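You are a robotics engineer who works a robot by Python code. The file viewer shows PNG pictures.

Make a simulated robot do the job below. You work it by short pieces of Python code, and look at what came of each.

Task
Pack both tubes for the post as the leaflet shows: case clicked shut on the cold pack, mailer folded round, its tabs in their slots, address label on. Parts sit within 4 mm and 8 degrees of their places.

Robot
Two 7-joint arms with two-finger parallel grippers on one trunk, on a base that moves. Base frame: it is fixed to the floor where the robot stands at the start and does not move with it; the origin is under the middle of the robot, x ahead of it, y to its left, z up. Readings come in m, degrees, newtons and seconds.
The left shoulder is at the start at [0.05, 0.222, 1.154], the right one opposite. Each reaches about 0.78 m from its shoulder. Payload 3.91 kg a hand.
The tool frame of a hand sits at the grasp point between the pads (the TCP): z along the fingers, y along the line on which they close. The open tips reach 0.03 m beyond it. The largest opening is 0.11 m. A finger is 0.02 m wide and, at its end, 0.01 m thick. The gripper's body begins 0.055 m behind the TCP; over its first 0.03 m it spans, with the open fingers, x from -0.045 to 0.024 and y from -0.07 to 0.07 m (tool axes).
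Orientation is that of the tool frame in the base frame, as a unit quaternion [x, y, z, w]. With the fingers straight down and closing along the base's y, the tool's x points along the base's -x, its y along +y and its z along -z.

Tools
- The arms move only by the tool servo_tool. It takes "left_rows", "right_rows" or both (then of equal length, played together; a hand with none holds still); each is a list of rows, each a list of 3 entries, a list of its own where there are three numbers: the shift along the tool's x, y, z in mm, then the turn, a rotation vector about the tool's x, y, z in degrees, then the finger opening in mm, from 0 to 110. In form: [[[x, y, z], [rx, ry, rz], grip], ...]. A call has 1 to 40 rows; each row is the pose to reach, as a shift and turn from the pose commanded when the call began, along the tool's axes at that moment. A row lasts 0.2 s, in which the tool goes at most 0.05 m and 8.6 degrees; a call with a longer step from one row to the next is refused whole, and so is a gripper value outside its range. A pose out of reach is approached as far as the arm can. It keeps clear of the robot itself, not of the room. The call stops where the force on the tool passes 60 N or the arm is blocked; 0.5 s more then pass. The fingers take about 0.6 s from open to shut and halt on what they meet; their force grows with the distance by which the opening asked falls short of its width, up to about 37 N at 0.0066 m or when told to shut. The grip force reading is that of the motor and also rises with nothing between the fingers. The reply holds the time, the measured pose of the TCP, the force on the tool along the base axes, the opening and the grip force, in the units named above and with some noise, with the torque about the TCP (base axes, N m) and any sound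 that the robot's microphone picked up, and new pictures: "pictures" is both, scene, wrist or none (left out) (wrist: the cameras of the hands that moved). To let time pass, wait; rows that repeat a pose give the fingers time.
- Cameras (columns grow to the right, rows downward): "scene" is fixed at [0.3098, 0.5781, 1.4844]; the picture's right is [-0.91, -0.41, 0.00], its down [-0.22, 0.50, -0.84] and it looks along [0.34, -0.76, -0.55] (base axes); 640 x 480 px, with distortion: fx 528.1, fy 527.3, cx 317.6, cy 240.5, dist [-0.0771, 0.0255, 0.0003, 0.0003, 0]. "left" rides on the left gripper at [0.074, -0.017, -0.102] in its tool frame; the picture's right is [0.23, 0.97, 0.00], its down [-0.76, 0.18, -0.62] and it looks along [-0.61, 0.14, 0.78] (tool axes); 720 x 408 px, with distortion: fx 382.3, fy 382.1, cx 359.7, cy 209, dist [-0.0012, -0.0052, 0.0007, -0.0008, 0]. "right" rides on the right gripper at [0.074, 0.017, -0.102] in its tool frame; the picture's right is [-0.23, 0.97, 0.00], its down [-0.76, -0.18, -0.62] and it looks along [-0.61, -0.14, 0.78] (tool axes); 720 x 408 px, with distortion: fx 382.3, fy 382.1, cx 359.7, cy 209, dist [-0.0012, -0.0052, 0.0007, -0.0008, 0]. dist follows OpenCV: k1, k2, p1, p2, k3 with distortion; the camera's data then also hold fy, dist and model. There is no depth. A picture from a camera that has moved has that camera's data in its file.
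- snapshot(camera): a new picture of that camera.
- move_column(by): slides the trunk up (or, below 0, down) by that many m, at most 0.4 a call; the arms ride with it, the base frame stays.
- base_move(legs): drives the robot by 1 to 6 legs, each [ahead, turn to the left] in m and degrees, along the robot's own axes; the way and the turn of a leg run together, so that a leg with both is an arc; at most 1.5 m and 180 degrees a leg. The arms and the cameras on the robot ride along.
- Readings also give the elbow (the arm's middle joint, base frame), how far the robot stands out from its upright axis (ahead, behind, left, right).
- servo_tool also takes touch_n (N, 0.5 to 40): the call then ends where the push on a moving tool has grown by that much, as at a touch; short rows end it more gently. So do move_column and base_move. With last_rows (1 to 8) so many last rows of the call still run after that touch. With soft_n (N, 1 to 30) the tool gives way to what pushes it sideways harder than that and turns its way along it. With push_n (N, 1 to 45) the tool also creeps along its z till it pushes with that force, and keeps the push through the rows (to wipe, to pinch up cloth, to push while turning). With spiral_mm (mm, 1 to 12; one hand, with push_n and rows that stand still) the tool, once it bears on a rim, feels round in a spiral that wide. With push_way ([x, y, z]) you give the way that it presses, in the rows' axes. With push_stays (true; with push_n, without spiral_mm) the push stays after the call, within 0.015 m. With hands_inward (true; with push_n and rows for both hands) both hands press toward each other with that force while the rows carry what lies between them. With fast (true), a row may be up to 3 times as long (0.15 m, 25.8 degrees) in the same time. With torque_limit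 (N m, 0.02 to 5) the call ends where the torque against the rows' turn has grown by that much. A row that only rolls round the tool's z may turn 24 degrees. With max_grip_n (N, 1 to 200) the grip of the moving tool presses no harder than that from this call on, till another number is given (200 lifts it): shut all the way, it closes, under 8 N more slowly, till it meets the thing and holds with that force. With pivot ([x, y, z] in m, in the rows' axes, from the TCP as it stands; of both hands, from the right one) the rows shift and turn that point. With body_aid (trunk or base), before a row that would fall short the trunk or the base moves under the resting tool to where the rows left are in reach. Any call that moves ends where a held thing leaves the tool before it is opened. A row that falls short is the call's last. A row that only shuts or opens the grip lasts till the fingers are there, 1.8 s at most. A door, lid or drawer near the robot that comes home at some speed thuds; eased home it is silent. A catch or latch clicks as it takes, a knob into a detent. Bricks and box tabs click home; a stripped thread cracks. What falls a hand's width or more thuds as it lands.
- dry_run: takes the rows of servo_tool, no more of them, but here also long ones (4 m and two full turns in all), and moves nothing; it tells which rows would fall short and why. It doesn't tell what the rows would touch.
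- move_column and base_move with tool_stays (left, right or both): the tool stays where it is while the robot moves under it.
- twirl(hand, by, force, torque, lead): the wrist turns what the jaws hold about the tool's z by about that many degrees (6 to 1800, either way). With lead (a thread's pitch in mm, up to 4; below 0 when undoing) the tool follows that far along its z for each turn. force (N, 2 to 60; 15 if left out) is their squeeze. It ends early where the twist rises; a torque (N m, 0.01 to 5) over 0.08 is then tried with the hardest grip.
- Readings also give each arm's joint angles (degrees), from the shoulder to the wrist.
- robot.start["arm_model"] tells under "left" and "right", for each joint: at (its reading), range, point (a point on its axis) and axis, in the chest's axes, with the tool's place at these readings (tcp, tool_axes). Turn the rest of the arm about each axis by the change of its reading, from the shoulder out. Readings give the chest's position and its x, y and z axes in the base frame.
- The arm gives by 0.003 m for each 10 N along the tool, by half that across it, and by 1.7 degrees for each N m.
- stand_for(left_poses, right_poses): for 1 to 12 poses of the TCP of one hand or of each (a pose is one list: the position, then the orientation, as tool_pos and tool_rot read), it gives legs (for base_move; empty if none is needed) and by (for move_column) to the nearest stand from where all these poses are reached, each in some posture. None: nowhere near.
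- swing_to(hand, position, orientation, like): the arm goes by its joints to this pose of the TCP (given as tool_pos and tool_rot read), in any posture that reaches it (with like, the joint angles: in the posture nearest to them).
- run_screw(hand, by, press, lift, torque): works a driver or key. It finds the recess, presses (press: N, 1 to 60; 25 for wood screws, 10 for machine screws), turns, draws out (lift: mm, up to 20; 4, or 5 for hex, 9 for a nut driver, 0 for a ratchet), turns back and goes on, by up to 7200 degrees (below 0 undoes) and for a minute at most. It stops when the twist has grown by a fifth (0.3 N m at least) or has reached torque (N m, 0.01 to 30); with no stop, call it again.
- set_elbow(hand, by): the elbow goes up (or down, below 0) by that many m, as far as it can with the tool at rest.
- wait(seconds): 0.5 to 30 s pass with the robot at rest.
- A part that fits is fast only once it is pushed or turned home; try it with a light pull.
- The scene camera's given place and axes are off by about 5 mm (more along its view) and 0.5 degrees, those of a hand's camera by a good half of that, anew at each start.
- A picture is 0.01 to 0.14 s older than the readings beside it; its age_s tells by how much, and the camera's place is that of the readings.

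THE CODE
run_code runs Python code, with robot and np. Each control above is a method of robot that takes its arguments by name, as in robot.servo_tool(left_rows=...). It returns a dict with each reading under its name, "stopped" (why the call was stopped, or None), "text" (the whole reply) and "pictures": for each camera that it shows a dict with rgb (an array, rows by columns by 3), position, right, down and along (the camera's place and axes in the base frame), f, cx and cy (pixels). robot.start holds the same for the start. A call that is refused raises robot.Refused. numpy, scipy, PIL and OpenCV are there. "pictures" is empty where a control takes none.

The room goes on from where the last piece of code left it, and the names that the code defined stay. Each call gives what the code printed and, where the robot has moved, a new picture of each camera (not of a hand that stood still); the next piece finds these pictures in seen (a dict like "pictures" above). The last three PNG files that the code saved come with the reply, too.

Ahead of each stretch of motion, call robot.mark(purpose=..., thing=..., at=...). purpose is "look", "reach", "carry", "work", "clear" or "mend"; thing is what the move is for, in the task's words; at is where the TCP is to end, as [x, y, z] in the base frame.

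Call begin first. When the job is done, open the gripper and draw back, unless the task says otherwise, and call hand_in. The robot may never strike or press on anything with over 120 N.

Request:
begin()

```text
The code runs in /workdir/runs/start0.
t: 0.0
left_tool_pos: [0.4406, 0.0086, 1.1009]
left_tool_rot: [0.001, 1.0, 0.0, 0.0]
left_wrist_force: [0.8, -0.5, -0.2]
left_wrist_torque: [0.01, 0.03, 0.02]
left_opening: 0.1101
left_finger_force: 0.1
left_joint angles: [111.2, 13.2, -92.4, 82.6, -69.8, 95.0, -110.1]
left_elbow: [0.325, 0.2729, 1.2604]
right_tool_pos: [0.2942, -0.3614, 1.1646]
right_tool_rot: [0.0, 1.0, -0.001, 0.0]
right_wrist_force: [-0.1, -0.1, -0.4]
right_wrist_torque: [0.01, 0.05, 0.01]
right_opening: 0.1103
right_finger_force: 0.0
right_joint angles: [-1.7, 105.8, 34.3, 115.9, -60.0, 110.4, -143.5]
right_elbow: [0.0699, -0.5066, 1.247]
trunk travel left (down, up): [-0.396, 0.086]
robot x, y, heading: [-0.0033, 0.0001, -0.0]
stands out: [0.486, 0.293, 0.329, 0.575]
chest position: [-0.0004, 0.0001, 1.1543]
chest axes: [[1.0, 0.0, 0.0], [0.0, 1.0, 0.0], [0.0, 0.0, 1.0]]
at 0 s; pictures: scene, right, left
```

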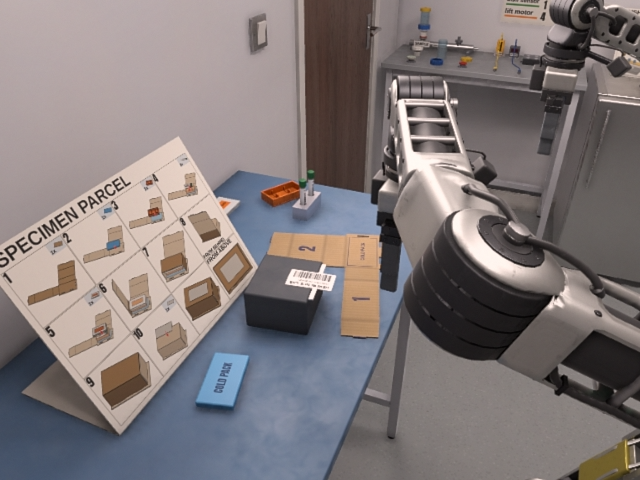

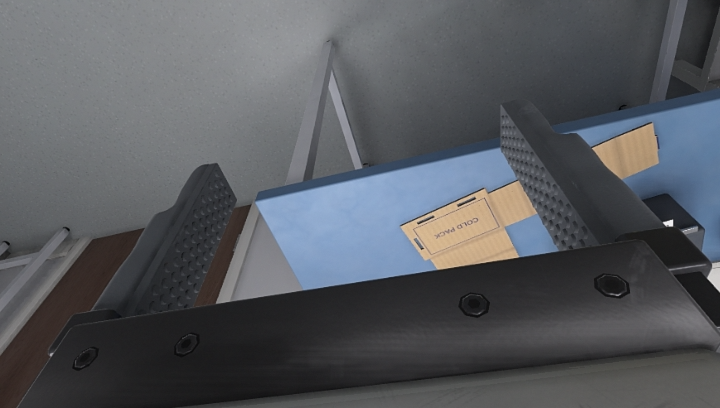

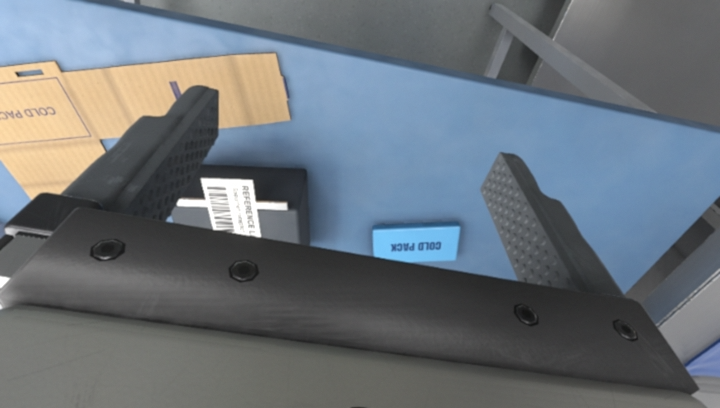

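```python
import cv2, numpy as np
from PIL import Image
print(robot.start.keys())
P=robot.start['pictures']
for k,v in P.items():
    print(k,{a:b for a,b in v.items() if a!='rgb'})
print(robot.start['arm_model'])
def crop(img,x0,y0,x1,y1,s,name):
    c=img[y0:y1,x0:x1]
    c=cv2.resize(c,None,fx=s,fy=s,interpolation=cv2.INTER_CUBIC)
    Image.fromarray(c).save(name)
sc=P['scene']['rgb']
crop(sc,0,130,270,440,4,'a.png')
crop(sc,190,150,410,350,5,'b.png')
```

```text
dict_keys(['stopped', 'text', 't', 'left_tool_pos', 'left_tool_rot', 'left_wrist_force', 'left_wrist_torque', 'left_opening', 'left_finger_force', 'left_joint angles', 'left_elbow', 'right_tool_pos', 'right_tool_rot', 'right_wrist_force', 'right_wrist_torque', 'right_opening', 'right_finger_force', 'right_joint angles', 'right_elbow', 'trunk travel left (down, up)', 'robot x, y, heading', 'stands out', 'chest position', 'chest axes', 'pictures', 'arm_model'])
scene {'position': array([0.3098, 0.5781, 1.4844]), 'right': array([-0.9121, -0.4099,  0.    ]), 'down': array([-0.2248,  0.5002, -0.8362]), 'along': array([ 0.3428, -0.7627, -0.5484]), 'f': 528.1, 'cx': 317.6, 'cy': 240.5, 'fy': 527.3, 'dist': array([-0.0771,  0.0255,  0.0003,  0.0003,  0.    ]), 'model': 'radial', 'age_s': 0.089}
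right {'position': array([ 0.2216, -0.3444,  1.2676]), 'right': array([ 0.2265,  0.974 , -0.001 ]), 'down': array([ 0.7617, -0.1765,  0.6234]), 'along': array([ 0.607 , -0.142 , -0.7819]), 'f': 382.3, 'cx': 359.7, 'cy': 209.0, 'fy': 382.1, 'dist': array([-0.0012, -0.0052,  0.0007, -0.0008,  0.    ]), 'model': 'radial', 'age_s': 0.021}
left {'position': array([ 0.3674, -0.0091,  1.2048]), 'right': array([-0.2273,  0.9738,  0.    ]), 'down': array([0.762 , 0.1779, 0.6227]), 'along': array([ 0.6064,  0.1415, -0.7825]), 'f': 382.3, 'cx': 359.7, 'cy': 209.0, 'fy': 382.1, 'dist': array([-0.0012, -0.0052,  0.0007, -0.0008,  0.    ]), 'model': 'radial', 'age_s': 0.019}
{'left': {'at': [111.16, 13.15, -92.43, 82.64, -69.85, 94.98, -110.06], 'range': [[-66.0, 170.0], [-23.0, 147.0], [-147.0, 147.0], [2.0, 144.0], [-164.0, 164.0], [-115.0, 115.0], [-172.0, 172.0]], 'point': [[0.05, 0.1578, 0.0], [0.05, 0.2222, 0.0], [0.1311, 0.2426, 0.0314], [0.3248, 0.2705, 0.1055], [0.3737, 0.1913, 0.1203], [0.4407, 0.008, 0.1374], [0.4407, 0.008, 0.0824]], 'axis': [[0.0, -1.0, 0.0], [-0.361, 0.0, 0.9326], [-0.9081, -0.2276, -0.3515], [0.3516, 0.0413, -0.9352], [-0.3418, 0.9357, -0.0872], [0.9393, 0.3431, -0.0001], [0.0, 0.0003, 1.0]], 'slides': [False, False, False, False, False, False, False], 'tcp': [0.4407, 0.008, -0.0526], 'tool_axes': [[-1.0, -0.0002, 0.0], [-0.0002, 1.0, -0.0003], [0.0, -0.0003, -1.0]]}, 'right': {'at': [-1.69, 105.75, 34.28, 115.94, -59.99, 110.37, -143.51], 'range': [[-66.0, 170.0], [-23.0, 147.0], [-147.0, 147.0], [2.0, 144.0], [-164.0, 164.0], [-115.0, 115.0], [-172.0, 172.0]], 'point': [[0.05, -0.1578, 0.0], [0.05, -0.2222, 0.0], [0.0507, -0.3082, 0.0242], [0.0692, -0.5056, 0.0911], [0.1462, -0.4701, 0.1325], [0.2938, -0.3608, 0.2004], [0.2937, -0.3609, 0.1454]], 'axis':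 [[0.0, -1.0, 0.0], [-0.9996, 0.0, 0.0295], [0.008, -0.9625, 0.2713], [-0.5396, 0.2243, 0.8115], [0.7536, 0.5584, 0.3468], [-0.595, 0.8037, -0.0014], [-0.0003, -0.0019, -1.0]], 'slides': [False, False, False, False, False, False, False], 'tcp': [0.2937, -0.3611, 0.0104], 'tool_axes': [[-1.0, -0.0003, 0.0003], [-0.0003, 1.0, -0.0019], [-0.0003, -0.0019, -1.0]]}}
at 0 s; pictures: a.png, b.png
```

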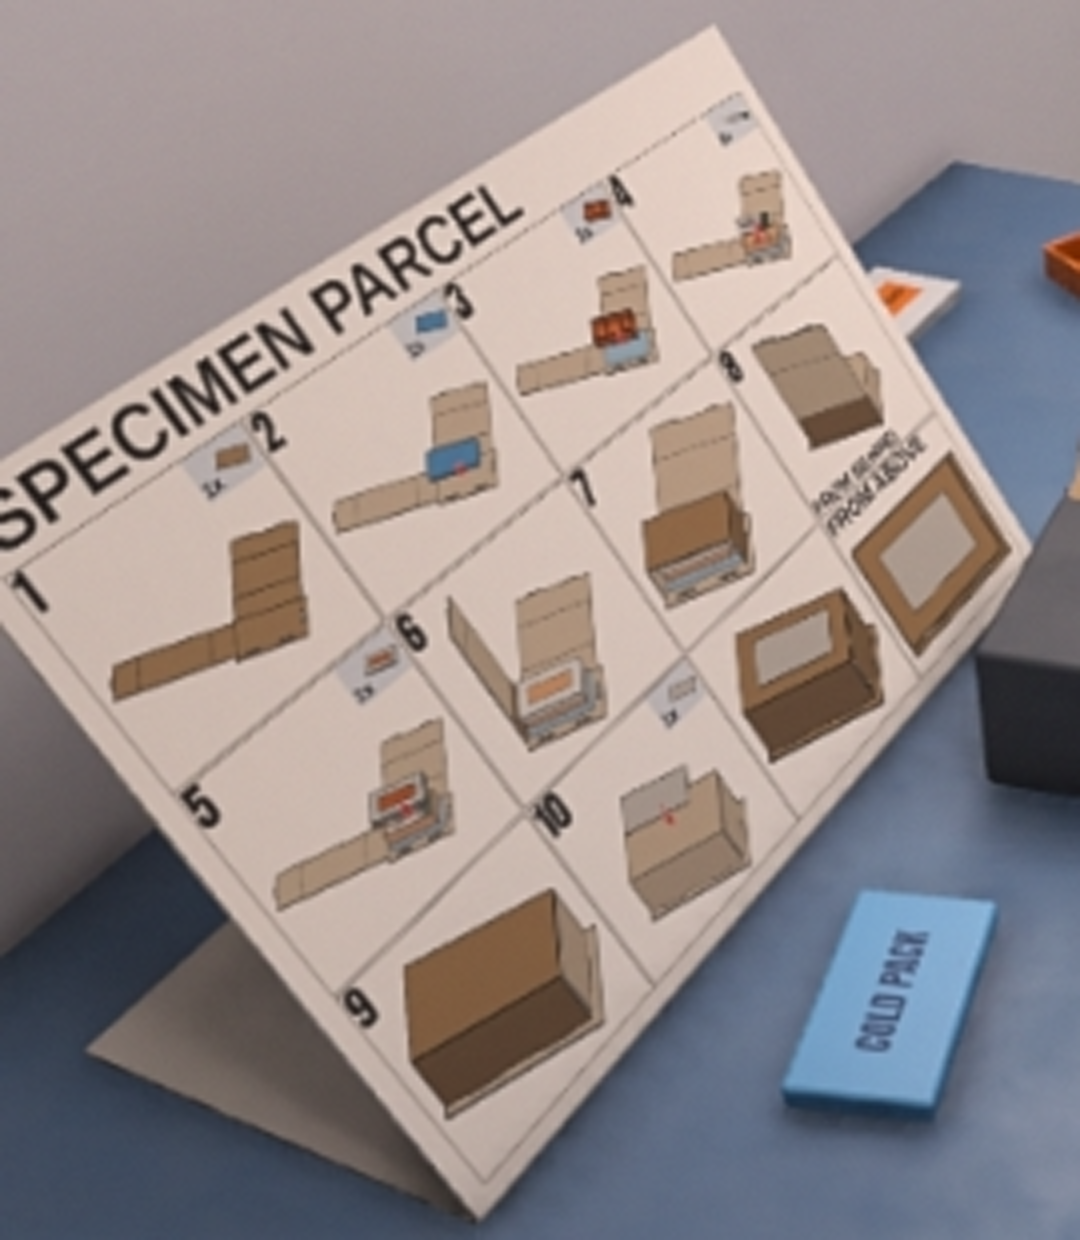

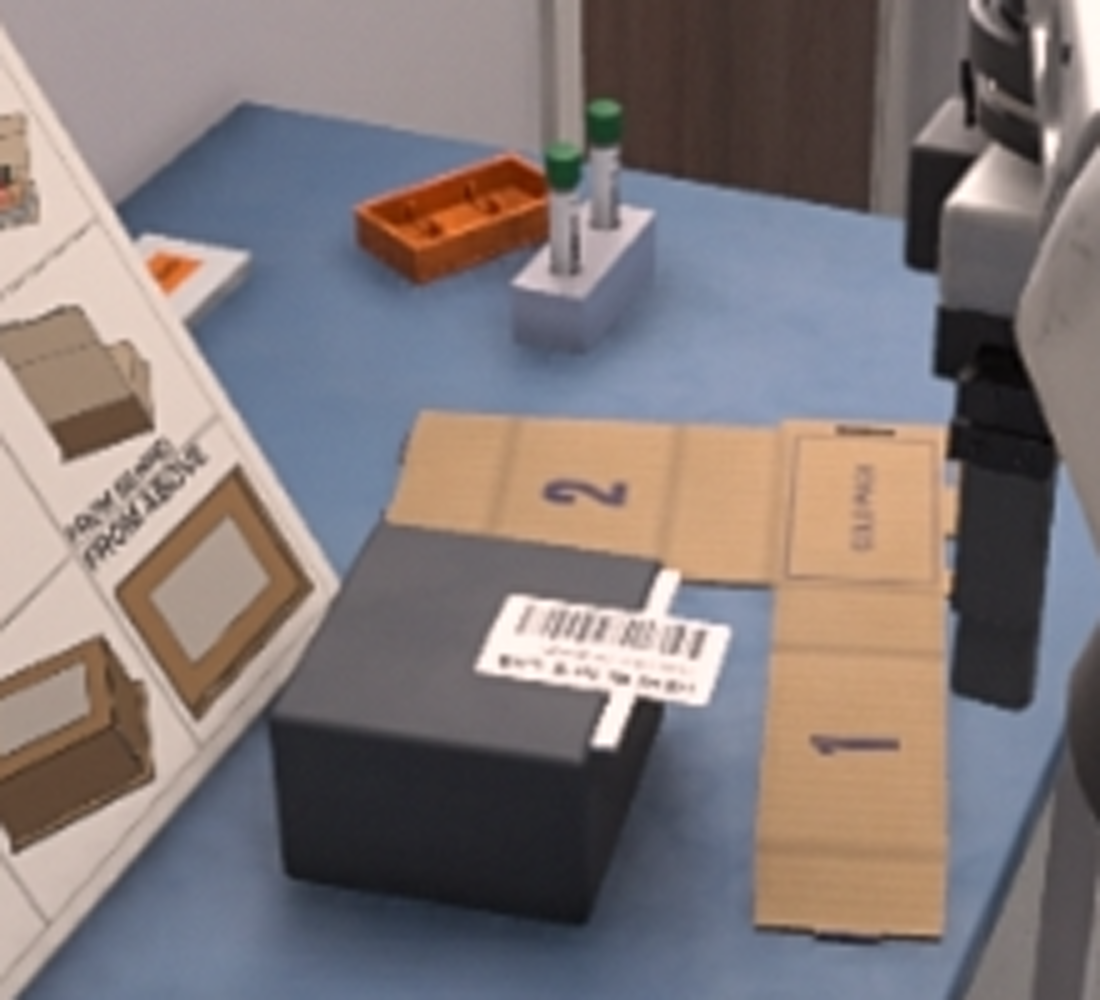

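```python
from scipy.spatial.transform import Rotation as Rot
def snap(cam,n=1):
    L=[robot.snapshot(camera=cam)['pictures'][cam] for i in range(n)]
    p=dict(L[0]); p['rgb']=np.mean([l['rgb'].astype(float) for l in L],0).round().astype(np.uint8)
    for k in ['position','right','down','along']:
        p[k]=np.mean([l[k] for l in L],0)
    return p
def KM(p): return np.array([[p['f'],0,p['cx']],[0,p['fy'],p['cy']],[0,0,1.]])
def RM(p):
    R=np.array([p['right'],p['down'],p['along']]); u,s,vt=np.linalg.svd(R); return u@vt
def ray(p,uv):
    n=cv2.undistortPoints(np.array([[uv]],float),KM(p),np.array(p['dist'],float))[0,0]
    d=RM(p).T@np.array([n[0],n[1],1]); return d/np.linalg.norm(d)
def onz(p,uv,z):
    d=ray(p,uv); o=np.array(p['position']); return o+d*(z-o[2])/d[2]
def proj(p,X):
    X=np.atleast_2d(np.array(X,float)); Y=(X-p['position'])@RM(p).T
    return cv2.projectPoints(Y,np.zeros(3),np.zeros(3),KM(p),np.array(p['dist'],float))[0][:,0]
def tri(*obs):
    A=np.zeros((3,3));b=np.zeros(3);Ms=[]
    for p,uv in obs:
        d=ray(p,uv);M=np.eye(3)-np.outer(d,d);A+=M;b+=M@p['position'];Ms.append((M,p['position']))
    X=np.linalg.solve(A,b)
    return X,[round(float(np.linalg.norm(M@(X-o)))*1000,1) for M,o in Ms]
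def gcrop(img,x0,y0,x1,y1,s,name,step=10):
    c=cv2.resize(img[y0:y1,x0:x1],None,fx=s,fy=s,interpolation=cv2.INTER_CUBIC).copy()
    for x in range((x0//step+1)*step,x1,step):
        X=int((x-x0+.5)*s); cv2.line(c,(X,0),(X,8),(255,255,0),1); cv2.putText(c,str(x),(X-12,20),0,0.35,(255,255,0),1)
    for y in range((y0//step+1)*step,y1,step):
        Y=int((y-y0+.5)*s); cv2.line(c,(0,Y),(8,Y),(255,255,0),1); cv2.putText(c,str(y),(10,Y+4),0,0.35,(255,255,0),1)
    for x in range((x0//step+1)*step,x1,step):
        for y in range((y0//step+1)*step,y1,step):
            c[int((y-y0+.5)*s),int((x-x0+.5)*s)]=(255,0,0)
    Image.fromarray(c).save(name)
np.set_printoptions(precision=4,suppress=True)
S0=snap('scene',12);L0=snap('left',8);R0=snap('right',8)
gcrop(R0['rgb'],380,110,700,290,4,'a.png',20)
gcrop(L0['rgb'],0,40,480,280,3,'b.png',20)
gcrop(S0['rgb'],230,215,400,350,7,'c.png')
```

```text
at 0 s; pictures: a.png, b.png, c.png
```

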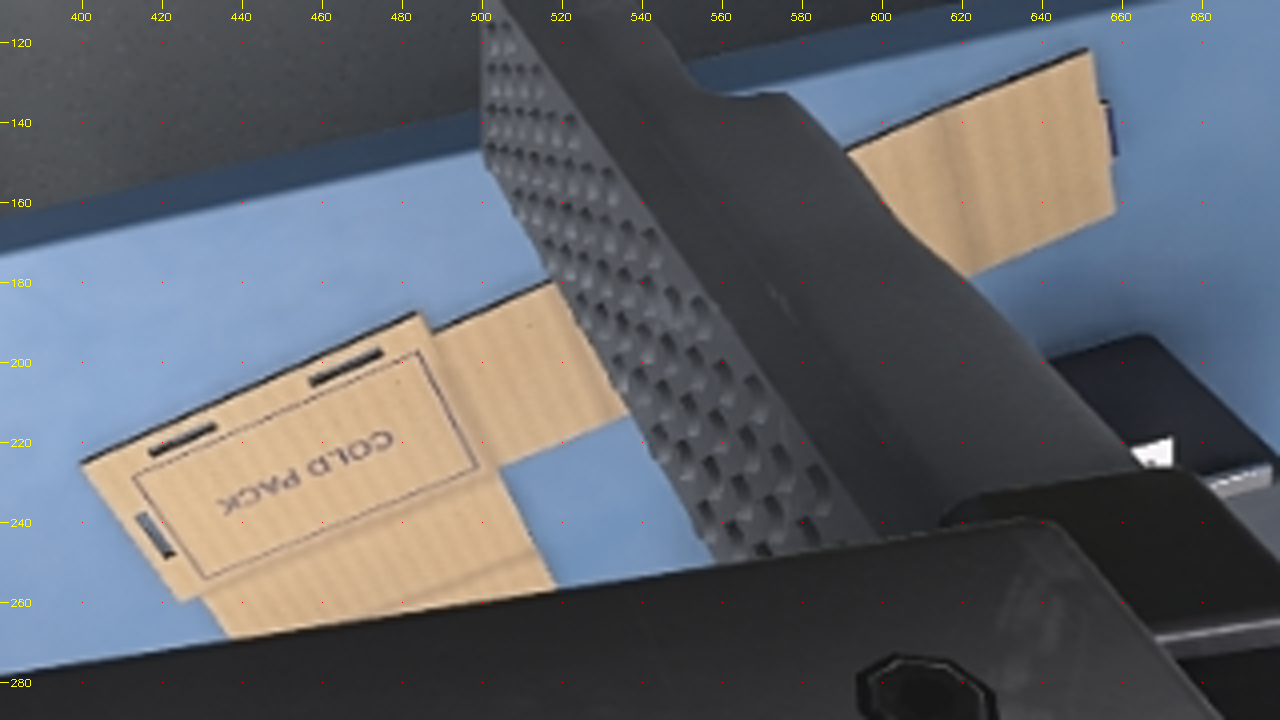

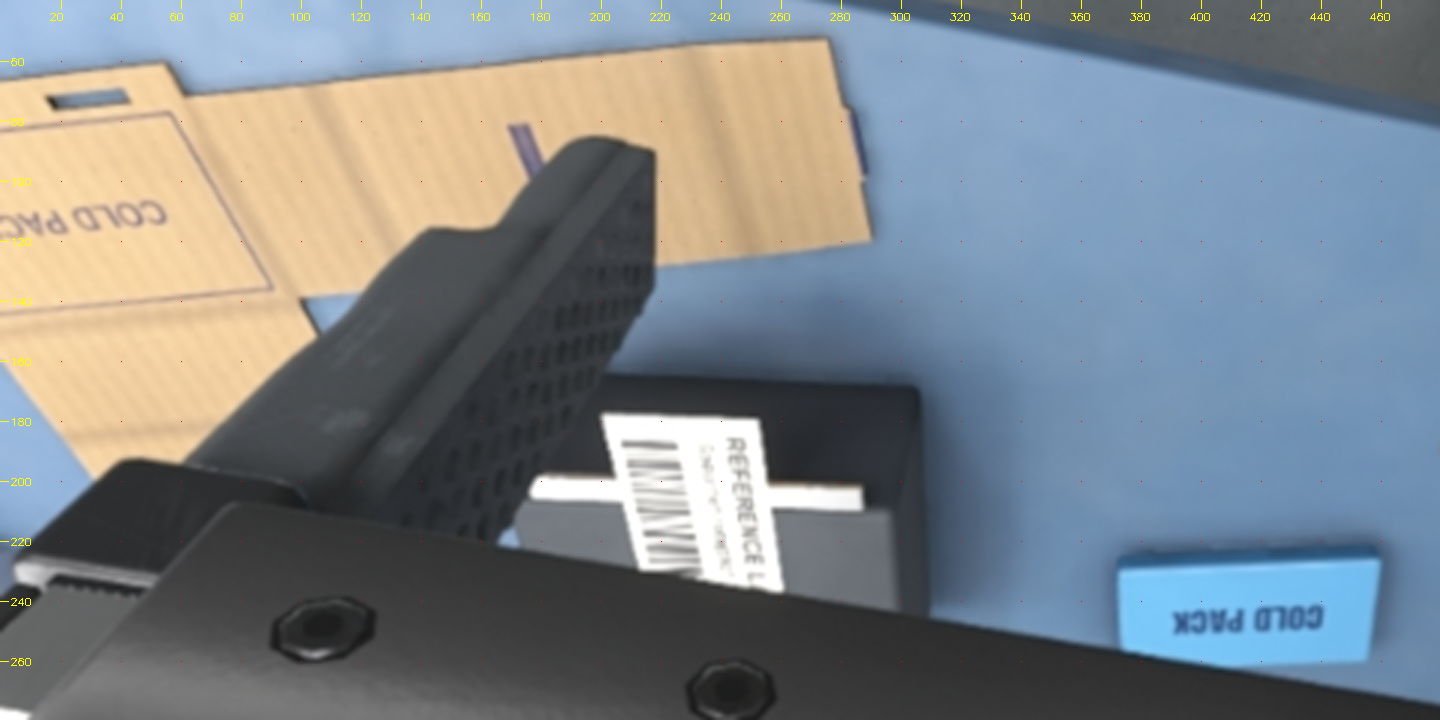

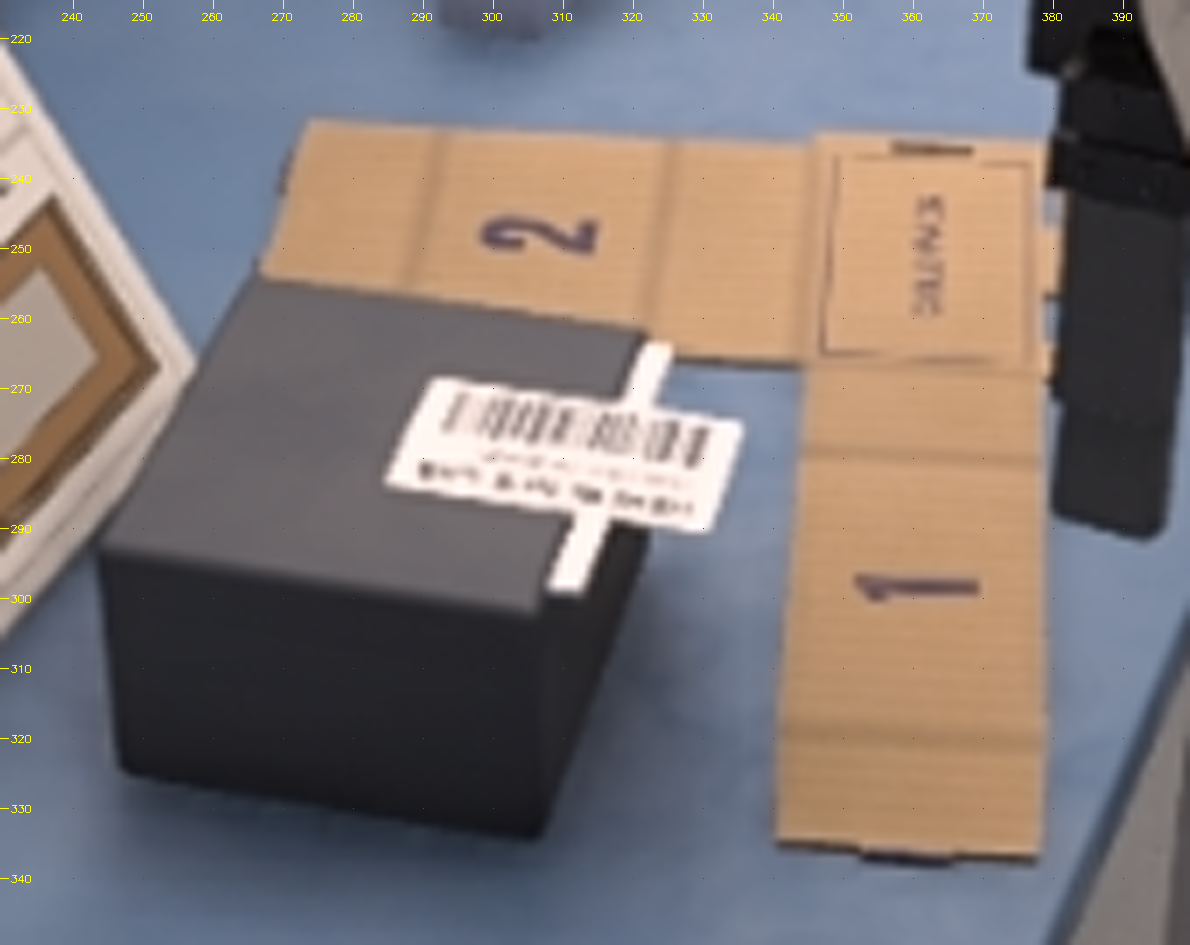

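```python
print('flap1 end near',tri((S0,(378,336.5)),(L0,(275.7,52.3)),(R0,(652,122))))
print('flap1 end far',tri((S0,(340.5,334.5)),(L0,(290.7,119.3)),(R0,(658.3,162))))
print('rect near left',tri((S0,(376.5,266)),(L0,(56.5,77)),(R0,(484,197.5))))
print('rect far left',tri((S0,(347,265)),(L0,(90.3,135.7)),(R0,(499,226))))
print('rect near right',tri((S0,(376,238)),(R0,(412.5,228.5))))
print('rect far right',tri((S0,(349.3,237)),(R0,(431,254))))
print('label near right',tri((S0,(336,274.7)),(L0,(200.3,177.3))))
print('label near left',tri((S0,(331,290.5)),(L0,(252.7,179.3)),(R0,(672.5,219))))
gcrop(S0['rgb'],180,335,270,425,10,'a.png')
gcrop(S0['rgb'],205,160,335,230,10,'b.png')
# leaflet rectified
src=np.float32([[0.8,274],[185,153.5],[254,266],[121,425.5]])
dst=np.float32([[20,20],[1420,20],[1420,950],[20,950]])
H=cv2.getPerspectiveTransform(src,dst)
Image.fromarray(cv2.warpPerspective(S0['rgb'],H,(1450,980),flags=cv2.INTER_CUBIC)).save('c.png')
```

```text
flap1 end near (array([ 0.4845, -0.0594,  0.8613]), [0.7, 3.9, 3.3])
flap1 end far (array([ 0.5446, -0.039 ,  0.8606]), [0.5, 3.6, 3.3])
rect near left (array([ 0.5526, -0.2521,  0.8599]), [1.3, 4.4, 3.1])
rect far left (array([ 0.6091, -0.2331,  0.8592]), [0.4, 3.5, 3.1])
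rect near right (array([ 0.5893, -0.3532,  0.8593]), [0.6, 0.6])
rect far right (array([ 0.6444, -0.3332,  0.8601]), [1.5, 1.5])
label near right (array([ 0.5787, -0.1013,  0.9325]), [2.5, 2.5])
label near left (array([ 0.5719, -0.0587,  0.9327]), [0.6, 4.0, 3.7])
at 0 s; pictures: a.png, b.png, c.png
```

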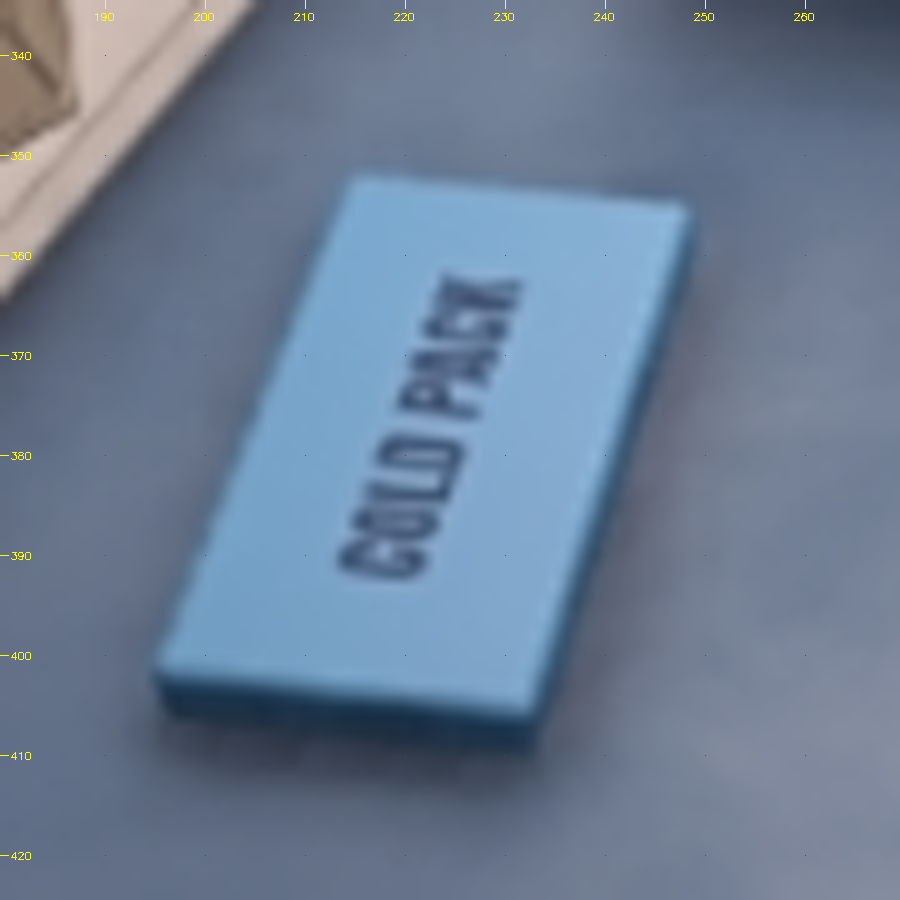

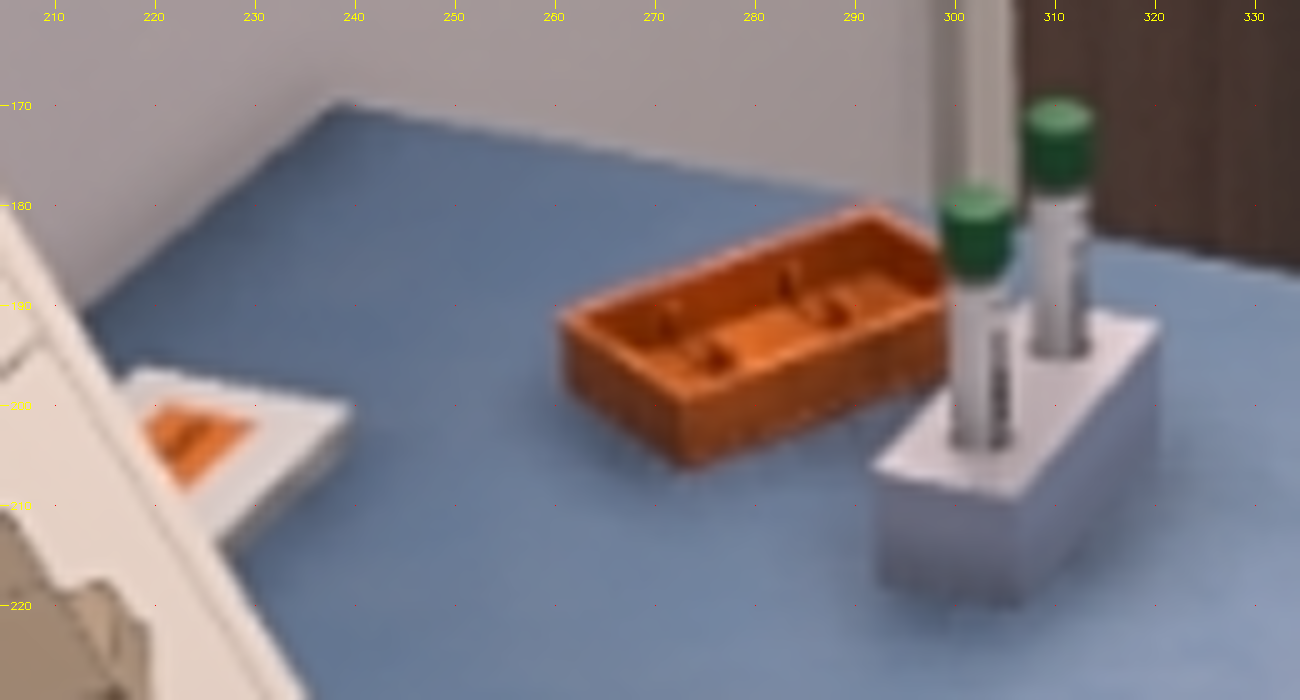

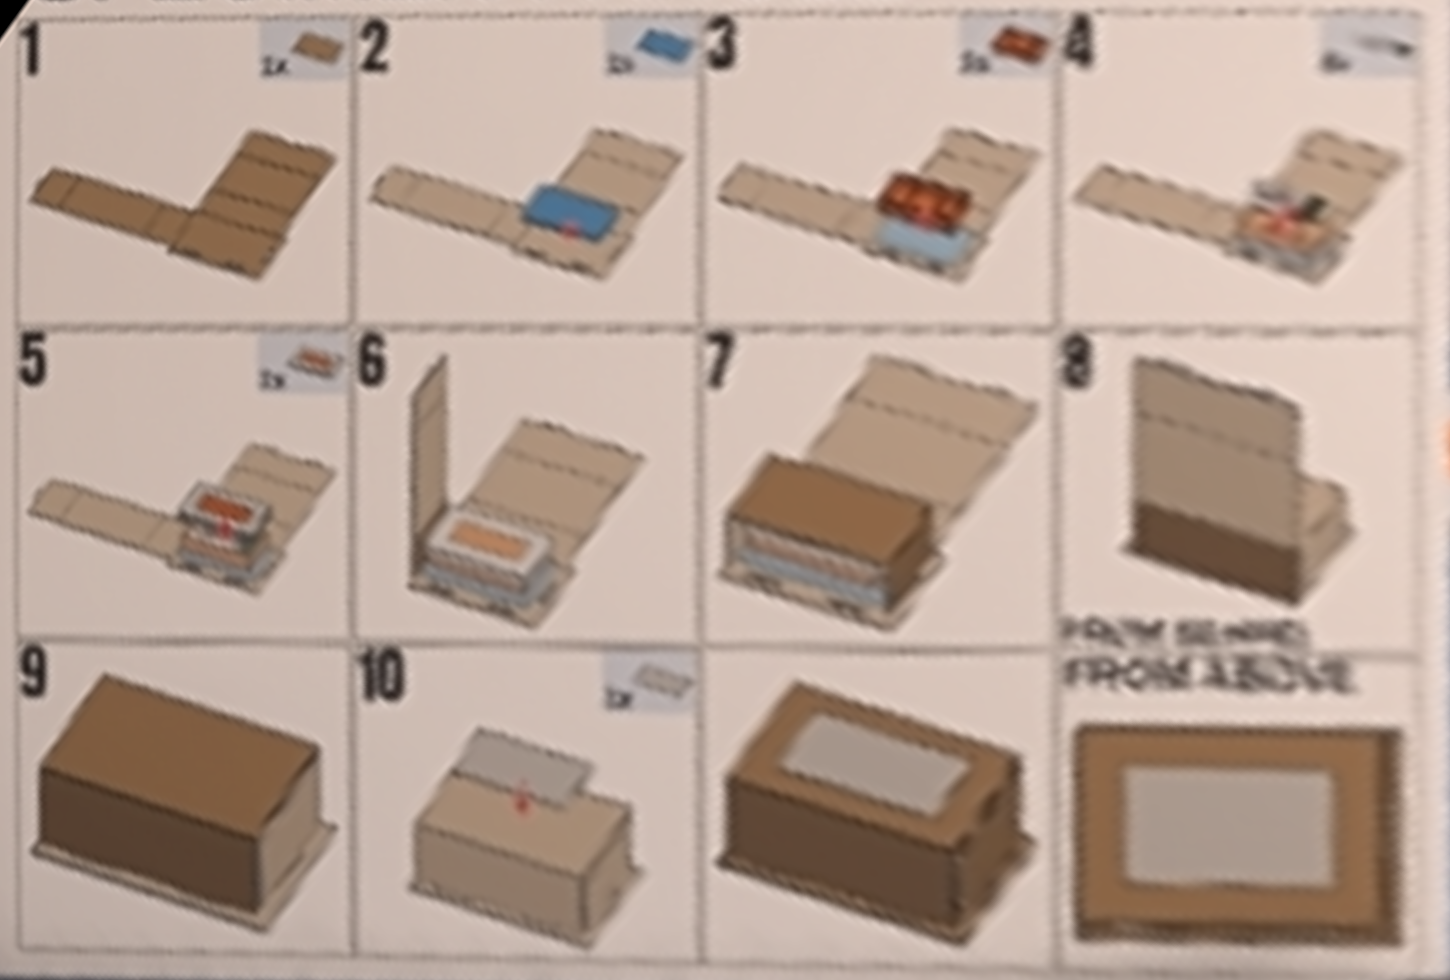

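```python
def ortho(p,z,c,half,res,name=None,yaw=0,step=0.05):
    # picture: up = +x' , left=+y'
    hx,hy=half; nx=int(2*hx/res); ny=int(2*hy/res)
    a=hx-(np.arange(nx)+.5)*res; b=hy-(np.arange(ny)+.5)*res
    A,B=np.meshgrid(a,b,indexing='ij'); cs,sn=np.cos(np.radians(yaw)),np.sin(np.radians(yaw))
    X=np.stack([c[0]+cs*A-sn*B,c[1]+sn*A+cs*B,np.full_like(A,z)],-1).reshape(-1,3)
    Y=(X-p['position'])@RM(p).T; x=Y[:,0]/Y[:,2]; y=Y[:,1]/Y[:,2]; k1,k2,p1,p2,k3=p['dist']; r2=x*x+y*y
    f=1+k1*r2+k2*r2*r2
    u=p['f']*(x*f+2*p1*x*y+p2*(r2+2*x*x))+p['cx']; v=p['fy']*(y*f+p1*(r2+2*y*y)+2*p2*x*y)+p['cy']
    u[(Y[:,2]<=0)|(r2>2.5)]=-10
    im=cv2.remap(p['rgb'],u.reshape(nx,ny).astype(np.float32),v.reshape(nx,ny).astype(np.float32),cv2.INTER_CUBIC)
    if name:
        o=im.copy()
        for i in range(-int(hx/step),int(hx/step)+1):
            r=int((hx-i*step)/res)
            cv2.putText(o,'%d'%round(i*step*1000),(2,r+4),0,0.4,(255,255,0),1)
            for j in range(-int(hy/step),int(hy/step)+1):
                q=int((hy-j*step)/res); cv2.drawMarker(o,(q,r),(255,0,0),cv2.MARKER_CROSS,5 if (i or j) else 15,1)
                if i==0: cv2.putText(o,'%d'%round(j*step*1000),(q-10,12),0,0.4,(255,255,0),1)
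        Image.fromarray(o).save(name)
    return im
ortho(S0,0.858,(0.7,-0.2),(0.45,0.65),0.001,'a.png',step=0.1)
zt=0.857
for n,l in dict(case_bot=[(261,199),(273,206.3),(299,197.5)],rack_bot=[(292.5,218),(306,220.5),(320.5,203.5)],lid_bot=[(239.5,203.5)],disp=[(247,324.5),(307,334),(322.5,294)],cold=[(196.5,406),(233,410)],leaf=[(119.5,435),(21,392.5),(258,266)],table=[(238,169.5),(326,479),(400,300)]).items():
    print(n,[onz(S0,u,zt) for u in l])
print('cold',tri((S0,(214.5,352)),(L0,(373.3,256))),tri((S0,(248.5,355)),(L0,(372.7,229.7))),tri((S0,(233,406)),(L0,(459.5,225.7))),tri((S0,(195,402)),(L0,(455.5,259.5))))
for z in [0.868]: print([onz(S0,u,z) for u in [(214.5,352),(248.5,355),(233,406),(195,402)]])
print('case top',[onz(S0,u,0.883) for u in [(260,191),(273,199.3),(292,179.7)]])
print('rack top',[onz(S0,u,0.892) for u in [(291.7,206.3),(306,209.3),(320.7,191.5),(302.5,203.3),(310.5,194.3)]])
print('lid top',[onz(S0,u,0.869) for u in [(218,196),(240,200),(226,213.5)]])
```

```text
case_bot [array([ 0.9059, -0.4077,  0.857 ]), array([ 0.8615, -0.3876,  0.857 ]), array([ 0.8237, -0.453 ,  0.857 ])]
rack_bot [array([ 0.7941, -0.3575,  0.857 ]), array([ 0.7607, -0.3602,  0.857 ]), array([ 0.7628, -0.447 ,  0.857 ])]
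lid_bot [array([ 0.9426, -0.3665,  0.857 ])]
disp [array([0.7046, 0.0006, 0.857 ]), array([ 0.5989, -0.021 ,  0.857 ]), array([ 0.6184, -0.131 ,  0.857 ])]
cold [array([0.6822, 0.1858, 0.857 ]), array([0.6293, 0.1694, 0.857 ])]
leaf [array([0.7514, 0.2746, 0.857 ]), array([0.9428, 0.2807, 0.857 ]), array([ 0.7732, -0.1594,  0.857 ])]
table [array([ 1.0463, -0.5289,  0.857 ]), array([0.4612, 0.2149, 0.857 ]), array([ 0.4802, -0.1735,  0.857 ])]
cold (array([0.7114, 0.0873, 0.8607]), [4.9, 4.9]) (array([0.6569, 0.0736, 0.8683]), [1.5, 1.5]) (array([0.6267, 0.1708, 0.8683]), [0.6, 0.6]) (array([0.6811, 0.1879, 0.8679]), [0.7, 0.7])
[array([0.7122, 0.0895, 0.868 ]), array([0.6587, 0.0723, 0.868 ]), array([0.6274, 0.1704, 0.868 ]), array([0.6819, 0.1875, 0.868 ])]
case top [array([ 0.9033, -0.4012,  0.883 ]), array([ 0.8546, -0.3772,  0.883 ]), array([ 0.8595, -0.4874,  0.883 ])]
rack top [array([ 0.7919, -0.3511,  0.892 ]), array([ 0.7564, -0.352 ,  0.892 ]), array([ 0.7608, -0.4435,  0.892 ]), array([ 0.7755, -0.3737,  0.892 ]), array([ 0.7771, -0.4208,  0.892 ])]
lid top [array([ 0.9985, -0.3593,  0.869 ]), array([ 0.9384, -0.3638,  0.869 ]), array([ 0.9343, -0.295 ,  0.869 ])]
at 0 s; pictures: a.png
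```

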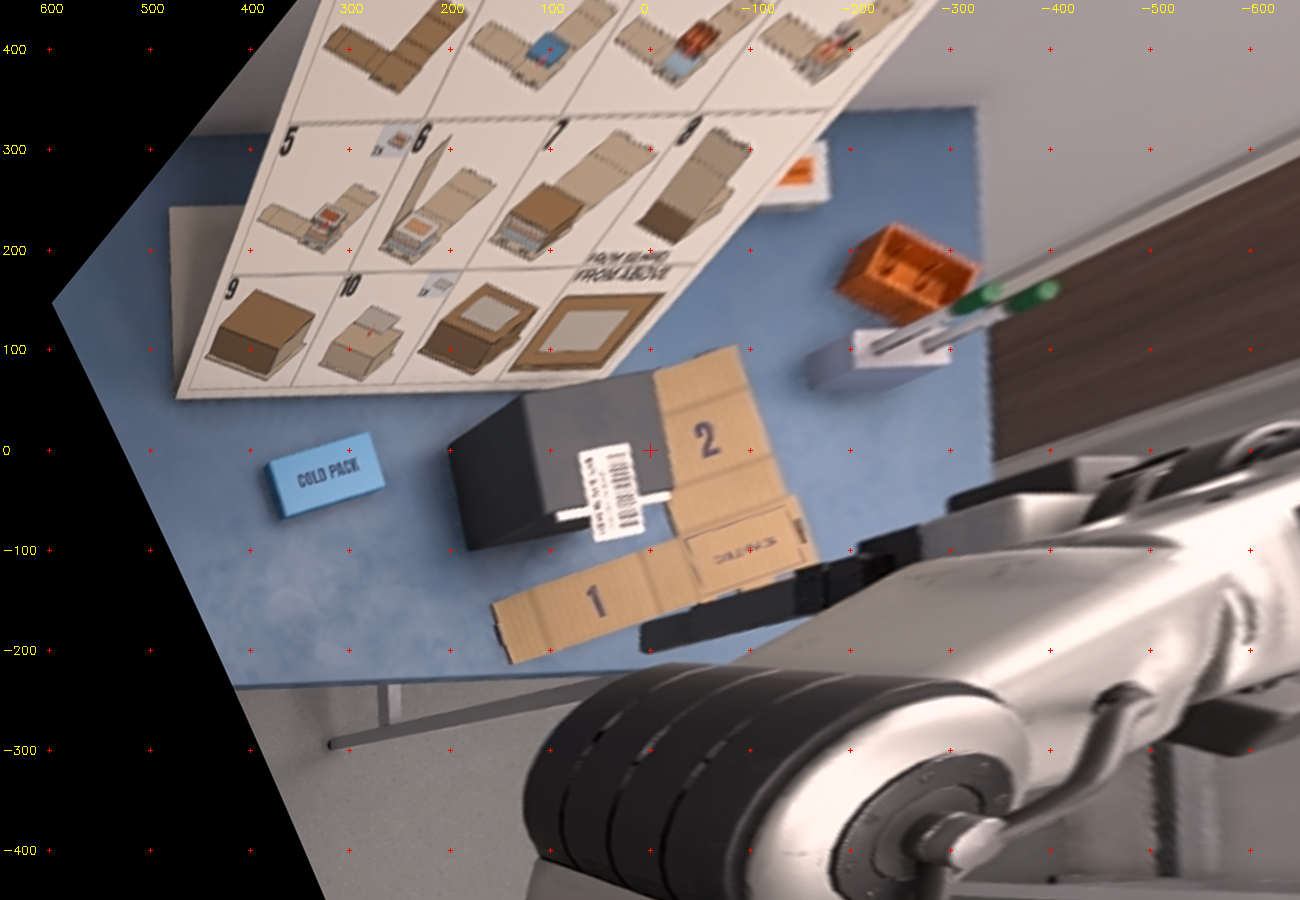

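```python
print('R leg foot',onz(R0,(330,43),0),onz(R0,(360,168),0),'door',onz(R0,(90,240),0),onz(R0,(248,206),0))
print('R other',onz(R0,(622,107),0),onz(R0,(366,166),0))
print('table corner',onz(R0,(256,200),zt),onz(R0,(715,100),zt))
print('L leg',onz(L0,(493,8),0),onz(L0,(650,110),0), onz(L0,(715,130),zt),onz(L0,(715,205),zt))
print('S leg',onz(S0,(391,437),0))
def Rdown(yaw=0,tilt=0,roll=0):
    # fingers down, closing along y turned by yaw; tilt>0: fingers point ahead (+x turned by yaw); roll>0: fingers point to +y
    return Rot.from_euler('z',yaw,degrees=True)*Rot.from_euler('x',roll,degrees=True)*Rot.from_euler('y',-tilt,degrees=True)*Rot.from_quat([0,1,0,0])
def pose(p,R): return list(map(float,p))+list(map(float,R.as_quat()))
r=robot.snapshot(camera='scene'); print(r['text'])
for nm,kw in dict(lid=dict(right_poses=[pose((0.965,-0.312,0.89),Rdown(93))]),
   lid2=dict(right_poses=[pose((0.965,-0.312,0.89),Rdown(3,30))]),
   case=dict(right_poses=[pose((0.857,-0.432,0.895),Rdown(63)),pose((0.599,-0.293,0.91),Rdown(109))]),
   cold=dict(left_poses=[pose((0.67,0.13,0.89),Rdown(-72)),pose((0.599,-0.293,0.89),Rdown(-70))]),
   all=dict(left_poses=[pose((0.67,0.13,0.89),Rdown(-72)),pose((0.599,-0.293,0.89),Rdown(-70))],right_poses=[pose((0.965,-0.312,0.89),Rdown(93)),pose((0.857,-0.432,0.895),Rdown(63))])).items():
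    try: print(nm,robot.stand_for(**kw))
    except Exception as e: print(nm,e)
gcrop(S0['rgb'],130,140,225,235,12,'a.png')
gcrop(S0['rgb'],440,280,640,480,5,'b.png')
```

```text
R leg foot [ 0.5323 -0.5139  0.    ] [ 1.0063 -0.527   0.    ] door [ 1.1041 -1.8074  0.    ] [ 1.0836 -1.0294  0.    ]
R other [0.9672 0.425  0.    ] [ 1.0026 -0.5022  0.    ]
table corner [ 0.4937 -0.5516  0.857 ] [0.4775 0.0063 0.857 ]
L leg [0.5027 0.4121 0.    ] [0.666  1.0601 0.    ] [0.4567 0.3784 0.857 ] [0.537 0.454 0.857]
S leg [ 0.533  -0.5078  0.    ]
taken
lid {'stopped': None, 'text': 'legs: [[0.0, -36.9], [0.375, 0.0], [0.0, 96.9]]\nby: -0.2', 'legs': [[0.0, -36.9], [0.375, 0.0], [0.0, 96.9]], 'by': -0.2, 'pictures': {}}
lid2 {'stopped': None, 'text': 'legs: [[0.0, -14.0], [0.3092, 0.0], [0.0, 29.0]]\nby: -0.1', 'legs': [[0.0, -14.0], [0.3092, 0.0], [0.0, 29.0]], 'by': -0.1, 'pictures': {}}
case {'stopped': None, 'text': 'legs: [[0.0, -36.9], [0.375, 0.0], [0.0, 51.9]]\nby: 0.0', 'legs': [[0.0, -36.9], [0.375, 0.0], [0.0, 51.9]], 'by': 0.0, 'pictures': {}}
cold {'stopped': None, 'text': 'legs: [[0.0, -45.0], [0.3182, 0.0], [0.0, 45.0]]\nby: 0.0', 'legs': [[0.0, -45.0], [0.3182, 0.0], [0.0, 45.0]], 'by': 0.0, 'pictures': {}}
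all {'stopped': None, 'text': 'legs: None\nby: None', 'legs': None, 'by': None, 'pictures': {}}
at 0 s; pictures: scene, a.png, b.png
```

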